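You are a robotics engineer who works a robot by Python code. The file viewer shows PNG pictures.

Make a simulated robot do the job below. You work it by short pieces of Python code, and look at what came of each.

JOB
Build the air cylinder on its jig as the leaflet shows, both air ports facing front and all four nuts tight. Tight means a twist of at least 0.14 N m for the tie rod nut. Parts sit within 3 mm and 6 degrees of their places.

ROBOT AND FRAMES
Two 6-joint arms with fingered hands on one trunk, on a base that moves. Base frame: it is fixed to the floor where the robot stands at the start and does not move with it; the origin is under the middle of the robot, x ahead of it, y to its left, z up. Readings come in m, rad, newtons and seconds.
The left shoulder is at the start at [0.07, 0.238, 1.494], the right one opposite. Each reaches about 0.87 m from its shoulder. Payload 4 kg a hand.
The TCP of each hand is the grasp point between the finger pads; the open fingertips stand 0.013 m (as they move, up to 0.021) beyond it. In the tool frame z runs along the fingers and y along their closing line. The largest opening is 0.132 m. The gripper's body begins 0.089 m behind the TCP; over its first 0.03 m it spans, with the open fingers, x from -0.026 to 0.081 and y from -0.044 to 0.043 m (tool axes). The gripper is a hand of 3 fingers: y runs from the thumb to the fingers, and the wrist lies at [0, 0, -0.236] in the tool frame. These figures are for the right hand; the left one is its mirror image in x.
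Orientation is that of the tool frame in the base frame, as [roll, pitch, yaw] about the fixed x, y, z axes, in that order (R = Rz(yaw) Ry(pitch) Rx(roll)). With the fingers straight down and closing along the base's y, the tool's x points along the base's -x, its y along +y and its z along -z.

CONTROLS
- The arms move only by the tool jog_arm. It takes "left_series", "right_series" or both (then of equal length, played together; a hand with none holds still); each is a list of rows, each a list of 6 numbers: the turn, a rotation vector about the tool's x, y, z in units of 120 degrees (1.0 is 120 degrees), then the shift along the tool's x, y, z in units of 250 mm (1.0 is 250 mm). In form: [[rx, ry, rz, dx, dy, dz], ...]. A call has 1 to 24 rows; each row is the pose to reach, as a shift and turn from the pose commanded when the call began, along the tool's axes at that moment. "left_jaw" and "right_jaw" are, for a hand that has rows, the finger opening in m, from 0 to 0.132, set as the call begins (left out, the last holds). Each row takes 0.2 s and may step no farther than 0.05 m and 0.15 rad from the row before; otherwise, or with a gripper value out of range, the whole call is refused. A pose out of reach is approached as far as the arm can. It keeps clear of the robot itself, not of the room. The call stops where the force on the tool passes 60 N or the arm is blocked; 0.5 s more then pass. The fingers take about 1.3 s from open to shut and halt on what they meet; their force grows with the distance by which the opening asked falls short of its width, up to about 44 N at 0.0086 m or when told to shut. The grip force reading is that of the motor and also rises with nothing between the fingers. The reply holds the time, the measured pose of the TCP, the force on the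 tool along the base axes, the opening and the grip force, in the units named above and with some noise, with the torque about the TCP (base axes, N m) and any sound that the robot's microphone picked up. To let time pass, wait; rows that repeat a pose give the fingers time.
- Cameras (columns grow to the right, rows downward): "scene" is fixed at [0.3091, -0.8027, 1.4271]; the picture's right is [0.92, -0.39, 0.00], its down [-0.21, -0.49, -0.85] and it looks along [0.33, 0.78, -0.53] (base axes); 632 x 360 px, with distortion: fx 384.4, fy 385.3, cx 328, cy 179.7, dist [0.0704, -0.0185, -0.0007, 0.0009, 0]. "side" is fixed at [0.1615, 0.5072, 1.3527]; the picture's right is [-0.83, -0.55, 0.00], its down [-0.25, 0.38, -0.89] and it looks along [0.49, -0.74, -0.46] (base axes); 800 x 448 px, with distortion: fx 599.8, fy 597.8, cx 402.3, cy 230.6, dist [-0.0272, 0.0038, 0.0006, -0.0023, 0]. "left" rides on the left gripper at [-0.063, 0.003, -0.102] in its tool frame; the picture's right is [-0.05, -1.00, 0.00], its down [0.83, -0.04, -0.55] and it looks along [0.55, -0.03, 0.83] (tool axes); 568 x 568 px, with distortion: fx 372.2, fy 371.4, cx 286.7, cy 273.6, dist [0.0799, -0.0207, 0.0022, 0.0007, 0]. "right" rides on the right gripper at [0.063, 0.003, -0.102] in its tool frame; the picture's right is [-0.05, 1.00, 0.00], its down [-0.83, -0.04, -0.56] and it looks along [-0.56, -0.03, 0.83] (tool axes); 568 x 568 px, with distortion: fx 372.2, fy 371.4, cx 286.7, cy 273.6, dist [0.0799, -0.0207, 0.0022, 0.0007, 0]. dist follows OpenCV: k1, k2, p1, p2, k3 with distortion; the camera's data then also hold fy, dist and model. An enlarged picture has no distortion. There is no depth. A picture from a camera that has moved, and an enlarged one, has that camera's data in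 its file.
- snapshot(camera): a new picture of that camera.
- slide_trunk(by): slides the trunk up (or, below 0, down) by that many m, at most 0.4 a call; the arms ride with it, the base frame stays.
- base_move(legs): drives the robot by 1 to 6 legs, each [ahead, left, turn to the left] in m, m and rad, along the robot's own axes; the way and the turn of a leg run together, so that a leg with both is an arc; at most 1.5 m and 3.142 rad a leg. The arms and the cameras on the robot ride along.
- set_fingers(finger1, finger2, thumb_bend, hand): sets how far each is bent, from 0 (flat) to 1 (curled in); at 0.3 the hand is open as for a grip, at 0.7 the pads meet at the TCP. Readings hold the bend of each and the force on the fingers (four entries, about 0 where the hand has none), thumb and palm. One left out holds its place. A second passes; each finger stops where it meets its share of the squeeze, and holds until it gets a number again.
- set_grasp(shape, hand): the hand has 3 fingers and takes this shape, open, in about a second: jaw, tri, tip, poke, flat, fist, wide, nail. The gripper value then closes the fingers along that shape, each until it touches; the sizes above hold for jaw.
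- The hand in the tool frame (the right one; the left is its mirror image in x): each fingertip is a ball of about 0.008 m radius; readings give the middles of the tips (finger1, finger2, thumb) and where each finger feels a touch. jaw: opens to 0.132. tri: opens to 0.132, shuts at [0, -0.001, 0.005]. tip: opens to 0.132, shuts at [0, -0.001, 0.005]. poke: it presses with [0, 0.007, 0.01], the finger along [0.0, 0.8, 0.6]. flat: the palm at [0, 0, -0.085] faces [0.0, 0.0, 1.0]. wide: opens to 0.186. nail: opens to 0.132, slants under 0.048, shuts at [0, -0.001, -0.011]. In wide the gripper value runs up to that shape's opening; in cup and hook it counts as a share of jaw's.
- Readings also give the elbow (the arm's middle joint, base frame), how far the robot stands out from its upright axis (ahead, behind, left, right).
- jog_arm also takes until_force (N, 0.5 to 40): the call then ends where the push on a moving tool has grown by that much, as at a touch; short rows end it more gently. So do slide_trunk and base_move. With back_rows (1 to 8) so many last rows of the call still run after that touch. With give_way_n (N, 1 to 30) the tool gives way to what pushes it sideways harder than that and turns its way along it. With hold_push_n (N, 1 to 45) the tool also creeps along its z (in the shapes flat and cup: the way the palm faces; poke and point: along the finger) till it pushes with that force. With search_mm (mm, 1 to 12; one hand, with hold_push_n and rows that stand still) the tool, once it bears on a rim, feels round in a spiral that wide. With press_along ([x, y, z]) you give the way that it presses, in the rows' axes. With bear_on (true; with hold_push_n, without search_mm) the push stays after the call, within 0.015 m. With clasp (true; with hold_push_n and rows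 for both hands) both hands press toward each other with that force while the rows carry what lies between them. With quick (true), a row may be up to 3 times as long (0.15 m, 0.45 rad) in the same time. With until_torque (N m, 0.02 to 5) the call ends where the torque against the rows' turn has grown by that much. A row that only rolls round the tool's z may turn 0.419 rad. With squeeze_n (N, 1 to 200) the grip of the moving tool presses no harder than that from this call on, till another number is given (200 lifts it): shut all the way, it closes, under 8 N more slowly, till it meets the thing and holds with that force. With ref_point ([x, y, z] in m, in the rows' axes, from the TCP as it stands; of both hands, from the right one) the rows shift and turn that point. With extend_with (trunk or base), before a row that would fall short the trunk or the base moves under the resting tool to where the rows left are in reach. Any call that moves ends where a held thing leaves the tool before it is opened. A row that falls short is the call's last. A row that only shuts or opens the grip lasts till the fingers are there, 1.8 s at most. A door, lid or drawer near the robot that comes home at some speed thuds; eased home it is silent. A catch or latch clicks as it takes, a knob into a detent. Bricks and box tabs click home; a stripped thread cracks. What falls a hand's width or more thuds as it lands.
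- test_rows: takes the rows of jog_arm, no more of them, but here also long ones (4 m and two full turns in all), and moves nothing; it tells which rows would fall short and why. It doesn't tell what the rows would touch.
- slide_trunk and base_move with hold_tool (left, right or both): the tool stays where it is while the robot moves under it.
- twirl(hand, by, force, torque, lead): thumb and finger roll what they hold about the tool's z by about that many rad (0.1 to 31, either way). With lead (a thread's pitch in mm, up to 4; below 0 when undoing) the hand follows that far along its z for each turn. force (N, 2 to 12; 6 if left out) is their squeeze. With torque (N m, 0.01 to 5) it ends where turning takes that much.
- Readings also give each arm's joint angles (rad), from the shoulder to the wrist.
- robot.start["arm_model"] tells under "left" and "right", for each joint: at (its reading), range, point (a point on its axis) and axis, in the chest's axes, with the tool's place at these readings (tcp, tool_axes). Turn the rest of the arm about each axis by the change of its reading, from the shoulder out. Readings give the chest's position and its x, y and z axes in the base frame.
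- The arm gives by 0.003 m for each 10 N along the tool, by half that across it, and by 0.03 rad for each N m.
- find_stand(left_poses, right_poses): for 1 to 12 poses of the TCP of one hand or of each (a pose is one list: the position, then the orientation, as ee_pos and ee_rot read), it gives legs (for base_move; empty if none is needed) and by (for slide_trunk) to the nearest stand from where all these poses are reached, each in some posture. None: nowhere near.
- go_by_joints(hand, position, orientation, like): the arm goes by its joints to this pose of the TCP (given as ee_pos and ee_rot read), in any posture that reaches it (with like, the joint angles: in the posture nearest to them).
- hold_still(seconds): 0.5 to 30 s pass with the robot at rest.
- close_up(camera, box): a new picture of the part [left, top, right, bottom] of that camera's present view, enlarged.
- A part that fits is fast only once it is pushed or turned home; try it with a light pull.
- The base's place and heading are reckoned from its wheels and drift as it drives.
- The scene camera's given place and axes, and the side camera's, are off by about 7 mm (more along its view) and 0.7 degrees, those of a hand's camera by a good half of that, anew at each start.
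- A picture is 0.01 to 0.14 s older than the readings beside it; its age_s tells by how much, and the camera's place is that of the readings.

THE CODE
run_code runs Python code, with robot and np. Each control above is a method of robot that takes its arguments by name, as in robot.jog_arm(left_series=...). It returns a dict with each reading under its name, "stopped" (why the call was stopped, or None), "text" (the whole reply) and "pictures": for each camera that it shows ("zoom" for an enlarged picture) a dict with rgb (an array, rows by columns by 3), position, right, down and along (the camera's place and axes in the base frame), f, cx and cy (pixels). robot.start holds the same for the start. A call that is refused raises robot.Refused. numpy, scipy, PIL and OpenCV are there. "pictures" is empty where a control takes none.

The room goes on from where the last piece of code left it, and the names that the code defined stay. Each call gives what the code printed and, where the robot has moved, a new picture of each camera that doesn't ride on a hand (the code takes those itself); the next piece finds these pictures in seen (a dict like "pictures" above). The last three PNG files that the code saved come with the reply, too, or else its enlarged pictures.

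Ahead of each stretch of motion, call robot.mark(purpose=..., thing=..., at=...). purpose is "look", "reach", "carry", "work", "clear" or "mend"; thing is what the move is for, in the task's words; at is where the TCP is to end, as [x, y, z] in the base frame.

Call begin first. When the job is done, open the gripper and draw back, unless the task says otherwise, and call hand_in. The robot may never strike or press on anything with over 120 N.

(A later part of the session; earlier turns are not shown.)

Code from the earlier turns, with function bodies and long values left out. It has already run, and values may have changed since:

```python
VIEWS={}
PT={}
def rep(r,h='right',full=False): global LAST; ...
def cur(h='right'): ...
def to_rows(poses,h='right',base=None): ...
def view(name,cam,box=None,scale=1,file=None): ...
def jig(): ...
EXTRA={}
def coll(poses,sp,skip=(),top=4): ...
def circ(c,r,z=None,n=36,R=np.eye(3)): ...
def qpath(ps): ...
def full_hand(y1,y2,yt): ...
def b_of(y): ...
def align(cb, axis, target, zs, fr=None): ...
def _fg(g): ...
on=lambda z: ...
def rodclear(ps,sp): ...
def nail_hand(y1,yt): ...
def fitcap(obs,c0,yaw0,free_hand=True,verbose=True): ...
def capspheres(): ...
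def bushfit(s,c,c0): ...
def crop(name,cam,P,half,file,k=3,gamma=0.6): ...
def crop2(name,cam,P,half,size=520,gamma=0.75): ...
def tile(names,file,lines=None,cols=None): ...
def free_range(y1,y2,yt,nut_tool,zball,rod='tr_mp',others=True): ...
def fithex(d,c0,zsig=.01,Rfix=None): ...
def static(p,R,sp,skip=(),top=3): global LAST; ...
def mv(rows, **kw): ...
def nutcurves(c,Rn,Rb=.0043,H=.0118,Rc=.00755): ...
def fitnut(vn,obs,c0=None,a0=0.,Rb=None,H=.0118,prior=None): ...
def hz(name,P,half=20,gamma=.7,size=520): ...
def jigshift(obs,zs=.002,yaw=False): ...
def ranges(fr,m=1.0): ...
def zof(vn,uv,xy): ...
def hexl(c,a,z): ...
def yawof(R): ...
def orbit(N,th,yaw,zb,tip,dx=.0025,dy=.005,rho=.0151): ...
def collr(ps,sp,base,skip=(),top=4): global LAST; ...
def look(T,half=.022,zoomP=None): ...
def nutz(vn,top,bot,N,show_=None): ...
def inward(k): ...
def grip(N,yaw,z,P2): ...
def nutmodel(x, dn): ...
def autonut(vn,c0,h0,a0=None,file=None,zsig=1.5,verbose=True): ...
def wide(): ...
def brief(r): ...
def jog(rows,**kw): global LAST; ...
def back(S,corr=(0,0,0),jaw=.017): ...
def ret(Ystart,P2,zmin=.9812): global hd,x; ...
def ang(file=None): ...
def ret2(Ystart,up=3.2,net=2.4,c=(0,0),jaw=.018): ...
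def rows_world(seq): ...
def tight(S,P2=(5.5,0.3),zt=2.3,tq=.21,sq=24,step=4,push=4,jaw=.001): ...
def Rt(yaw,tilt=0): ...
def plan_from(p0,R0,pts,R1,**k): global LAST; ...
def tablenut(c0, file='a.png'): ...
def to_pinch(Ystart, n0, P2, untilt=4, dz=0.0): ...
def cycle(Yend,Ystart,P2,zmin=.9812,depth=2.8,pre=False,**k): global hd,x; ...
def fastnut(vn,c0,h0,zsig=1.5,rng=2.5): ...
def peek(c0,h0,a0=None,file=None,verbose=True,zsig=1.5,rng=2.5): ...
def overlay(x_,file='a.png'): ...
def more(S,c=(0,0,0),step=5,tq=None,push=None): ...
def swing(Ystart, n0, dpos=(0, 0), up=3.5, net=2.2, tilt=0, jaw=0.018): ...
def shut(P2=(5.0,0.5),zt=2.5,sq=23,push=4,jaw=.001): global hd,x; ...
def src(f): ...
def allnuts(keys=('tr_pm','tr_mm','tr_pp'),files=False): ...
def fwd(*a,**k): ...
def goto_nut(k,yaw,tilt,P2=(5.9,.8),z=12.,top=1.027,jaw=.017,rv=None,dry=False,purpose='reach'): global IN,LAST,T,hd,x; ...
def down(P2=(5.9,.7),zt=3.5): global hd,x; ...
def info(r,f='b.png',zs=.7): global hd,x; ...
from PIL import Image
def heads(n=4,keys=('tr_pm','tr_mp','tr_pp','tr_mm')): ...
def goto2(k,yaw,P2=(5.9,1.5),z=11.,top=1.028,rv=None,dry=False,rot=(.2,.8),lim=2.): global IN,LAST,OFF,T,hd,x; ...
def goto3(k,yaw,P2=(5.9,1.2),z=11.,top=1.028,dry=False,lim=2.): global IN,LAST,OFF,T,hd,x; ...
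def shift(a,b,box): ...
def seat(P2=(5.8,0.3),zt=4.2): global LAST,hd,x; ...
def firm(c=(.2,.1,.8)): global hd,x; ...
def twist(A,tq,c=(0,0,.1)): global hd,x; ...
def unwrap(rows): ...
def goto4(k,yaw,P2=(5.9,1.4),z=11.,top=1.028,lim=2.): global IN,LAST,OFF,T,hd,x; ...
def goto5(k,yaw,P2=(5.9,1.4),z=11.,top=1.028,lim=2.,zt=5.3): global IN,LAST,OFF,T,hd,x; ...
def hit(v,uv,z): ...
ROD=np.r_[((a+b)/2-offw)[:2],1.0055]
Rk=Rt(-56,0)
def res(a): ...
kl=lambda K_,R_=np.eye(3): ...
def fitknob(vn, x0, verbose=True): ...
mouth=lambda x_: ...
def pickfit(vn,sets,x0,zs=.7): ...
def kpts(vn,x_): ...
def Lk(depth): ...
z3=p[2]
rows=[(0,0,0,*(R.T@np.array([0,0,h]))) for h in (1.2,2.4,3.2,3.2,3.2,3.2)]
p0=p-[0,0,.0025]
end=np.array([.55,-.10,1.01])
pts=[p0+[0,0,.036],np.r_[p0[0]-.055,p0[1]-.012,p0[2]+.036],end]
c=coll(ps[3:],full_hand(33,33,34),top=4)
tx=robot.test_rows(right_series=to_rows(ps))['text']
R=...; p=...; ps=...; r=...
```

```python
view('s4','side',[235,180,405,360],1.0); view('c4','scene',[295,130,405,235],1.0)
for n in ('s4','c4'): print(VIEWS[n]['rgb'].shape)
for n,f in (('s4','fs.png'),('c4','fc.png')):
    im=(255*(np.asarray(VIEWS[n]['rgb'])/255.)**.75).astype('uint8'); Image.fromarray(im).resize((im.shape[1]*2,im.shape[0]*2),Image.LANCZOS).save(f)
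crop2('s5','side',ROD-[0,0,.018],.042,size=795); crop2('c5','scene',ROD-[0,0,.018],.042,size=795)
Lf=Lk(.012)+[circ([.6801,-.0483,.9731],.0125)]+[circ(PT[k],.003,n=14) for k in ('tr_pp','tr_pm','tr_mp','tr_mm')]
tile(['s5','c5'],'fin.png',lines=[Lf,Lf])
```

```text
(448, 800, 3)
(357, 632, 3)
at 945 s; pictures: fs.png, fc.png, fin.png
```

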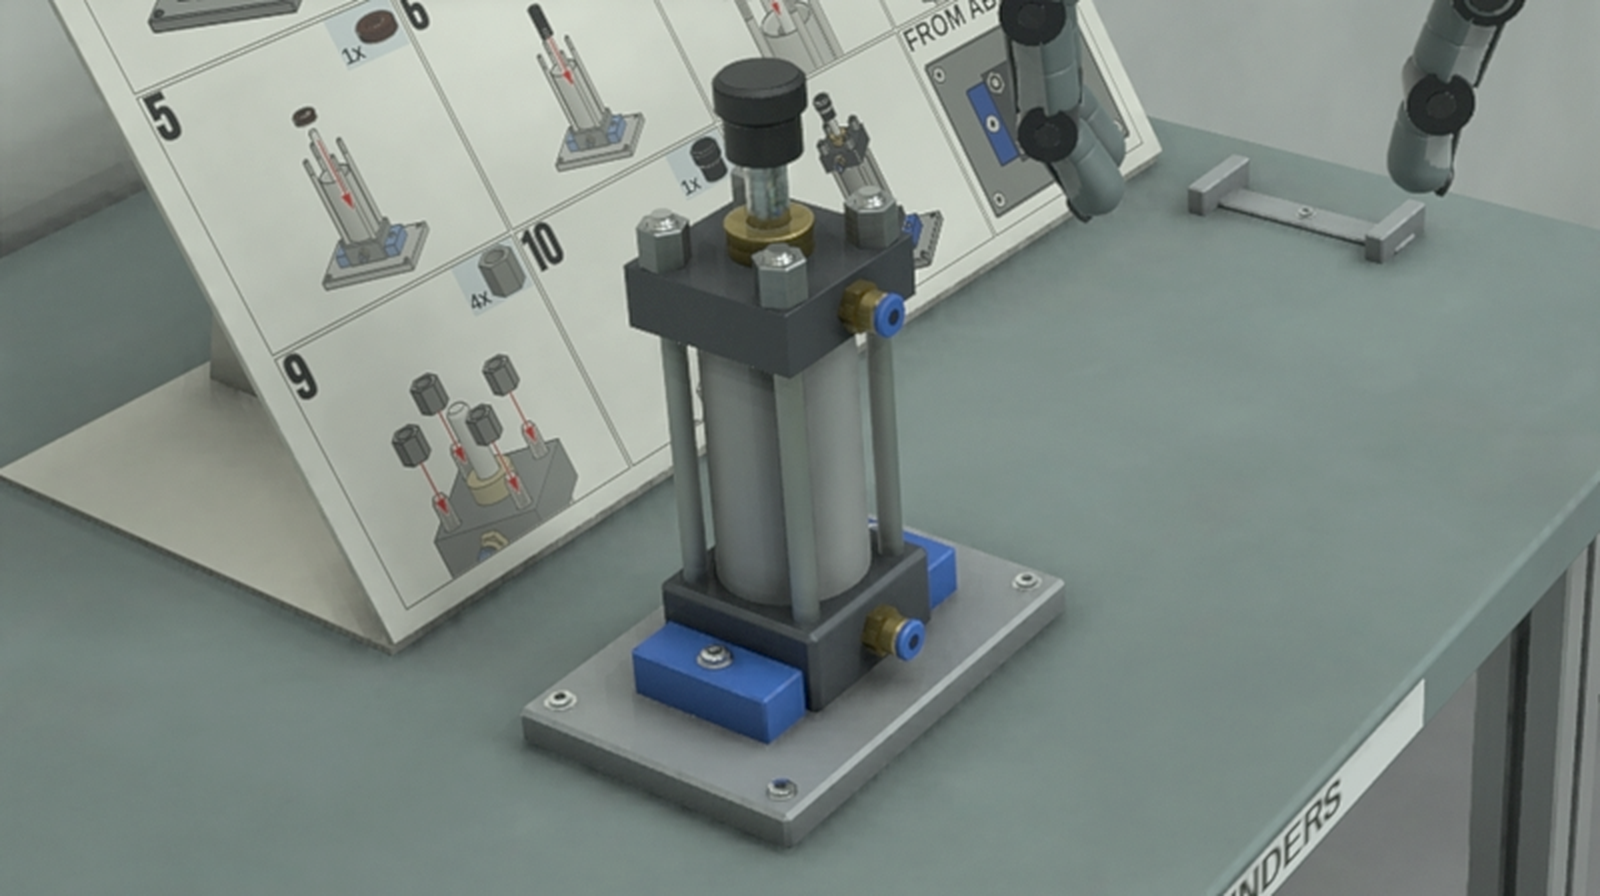

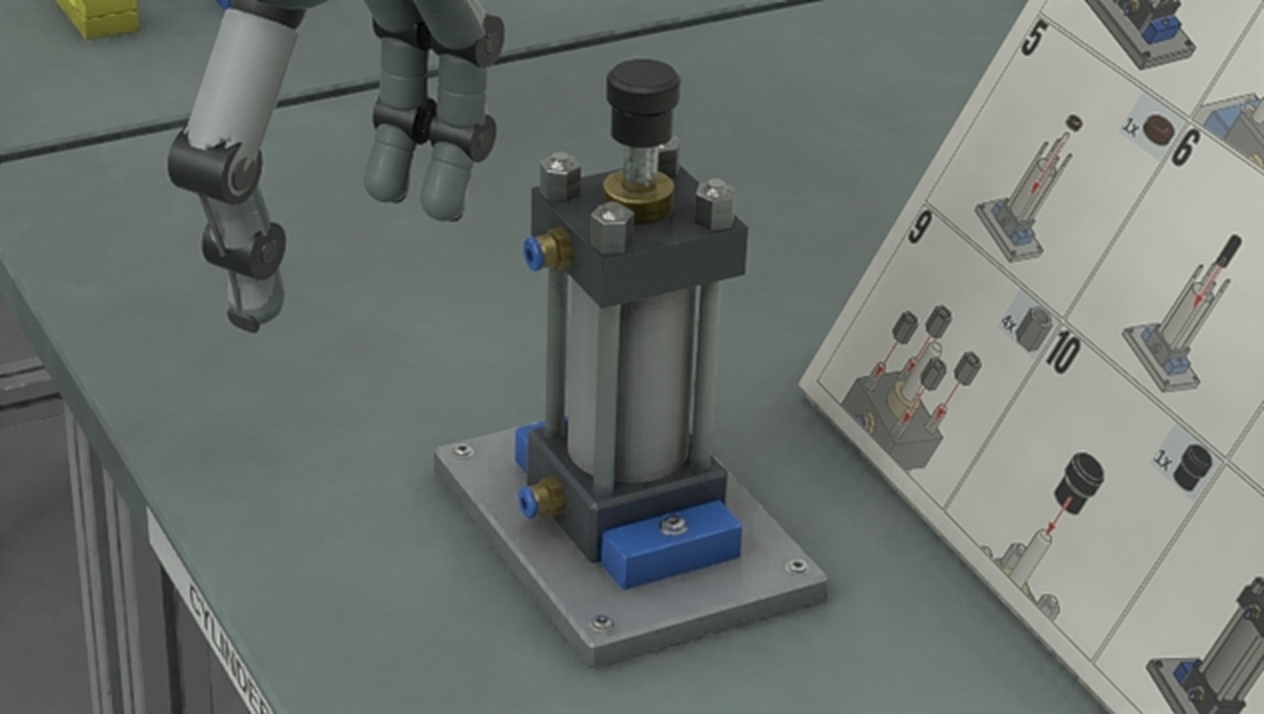

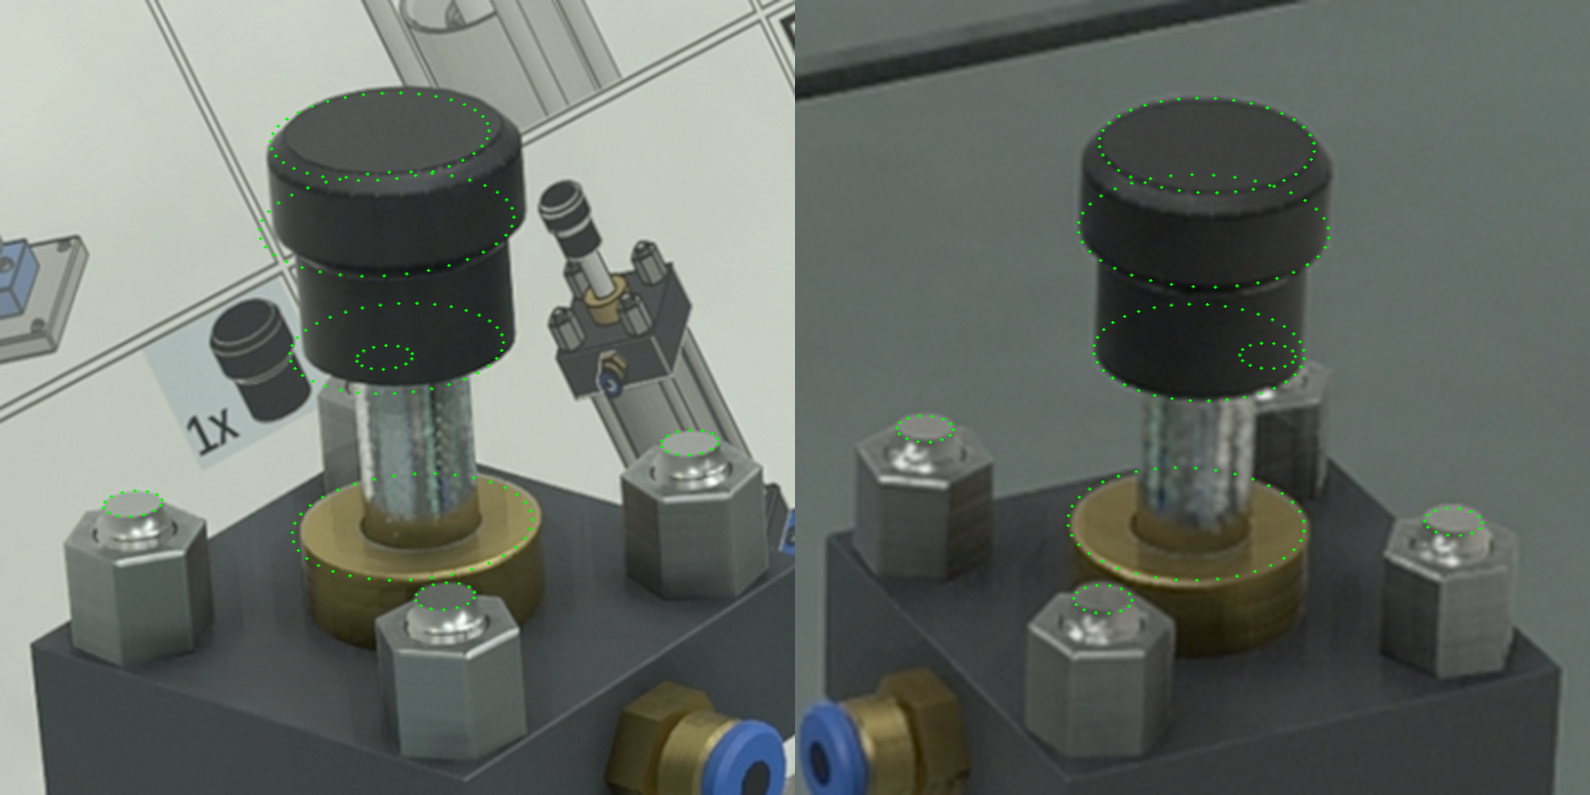

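```python
HD={'tr_mm':41.2,'tr_pp':54.7,'tr_pm':54.8,'tr_mp':24.5}
def hexl(k):
    a=np.radians(HD[k]+np.arange(6)*60); V=np.c_[.00755*np.cos(a),.00755*np.sin(a),0*a]+PT[k]-[0,0,.0033]
    return np.vstack([V-[0,0,z] for z in (0,.004,.008,.0118)])
ns=[]
for cam in ('side','scene'):
    for k in HD:
        crop2(cam+k,cam,PT[k]-[0,0,.008],.013,size=400); ns.append(cam+k)
tile(ns,'a.png',lines=[[hexl(k)] for cam in (0,1) for k in HD],cols=4)
```

```text
at 945 s; pictures: a.png
```

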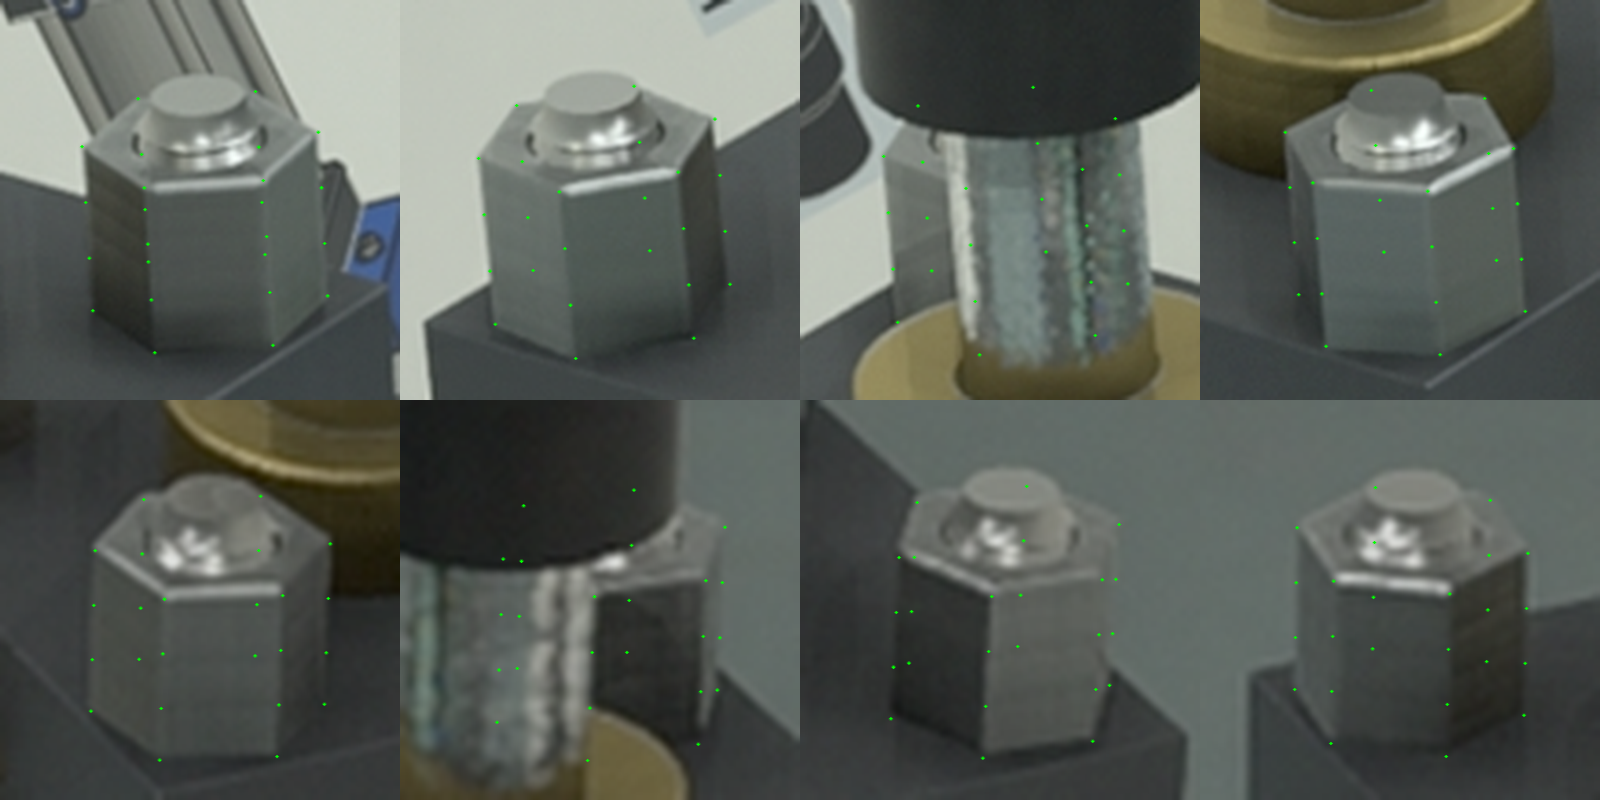

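Request:
hand_in()

```text
Handed in.
```

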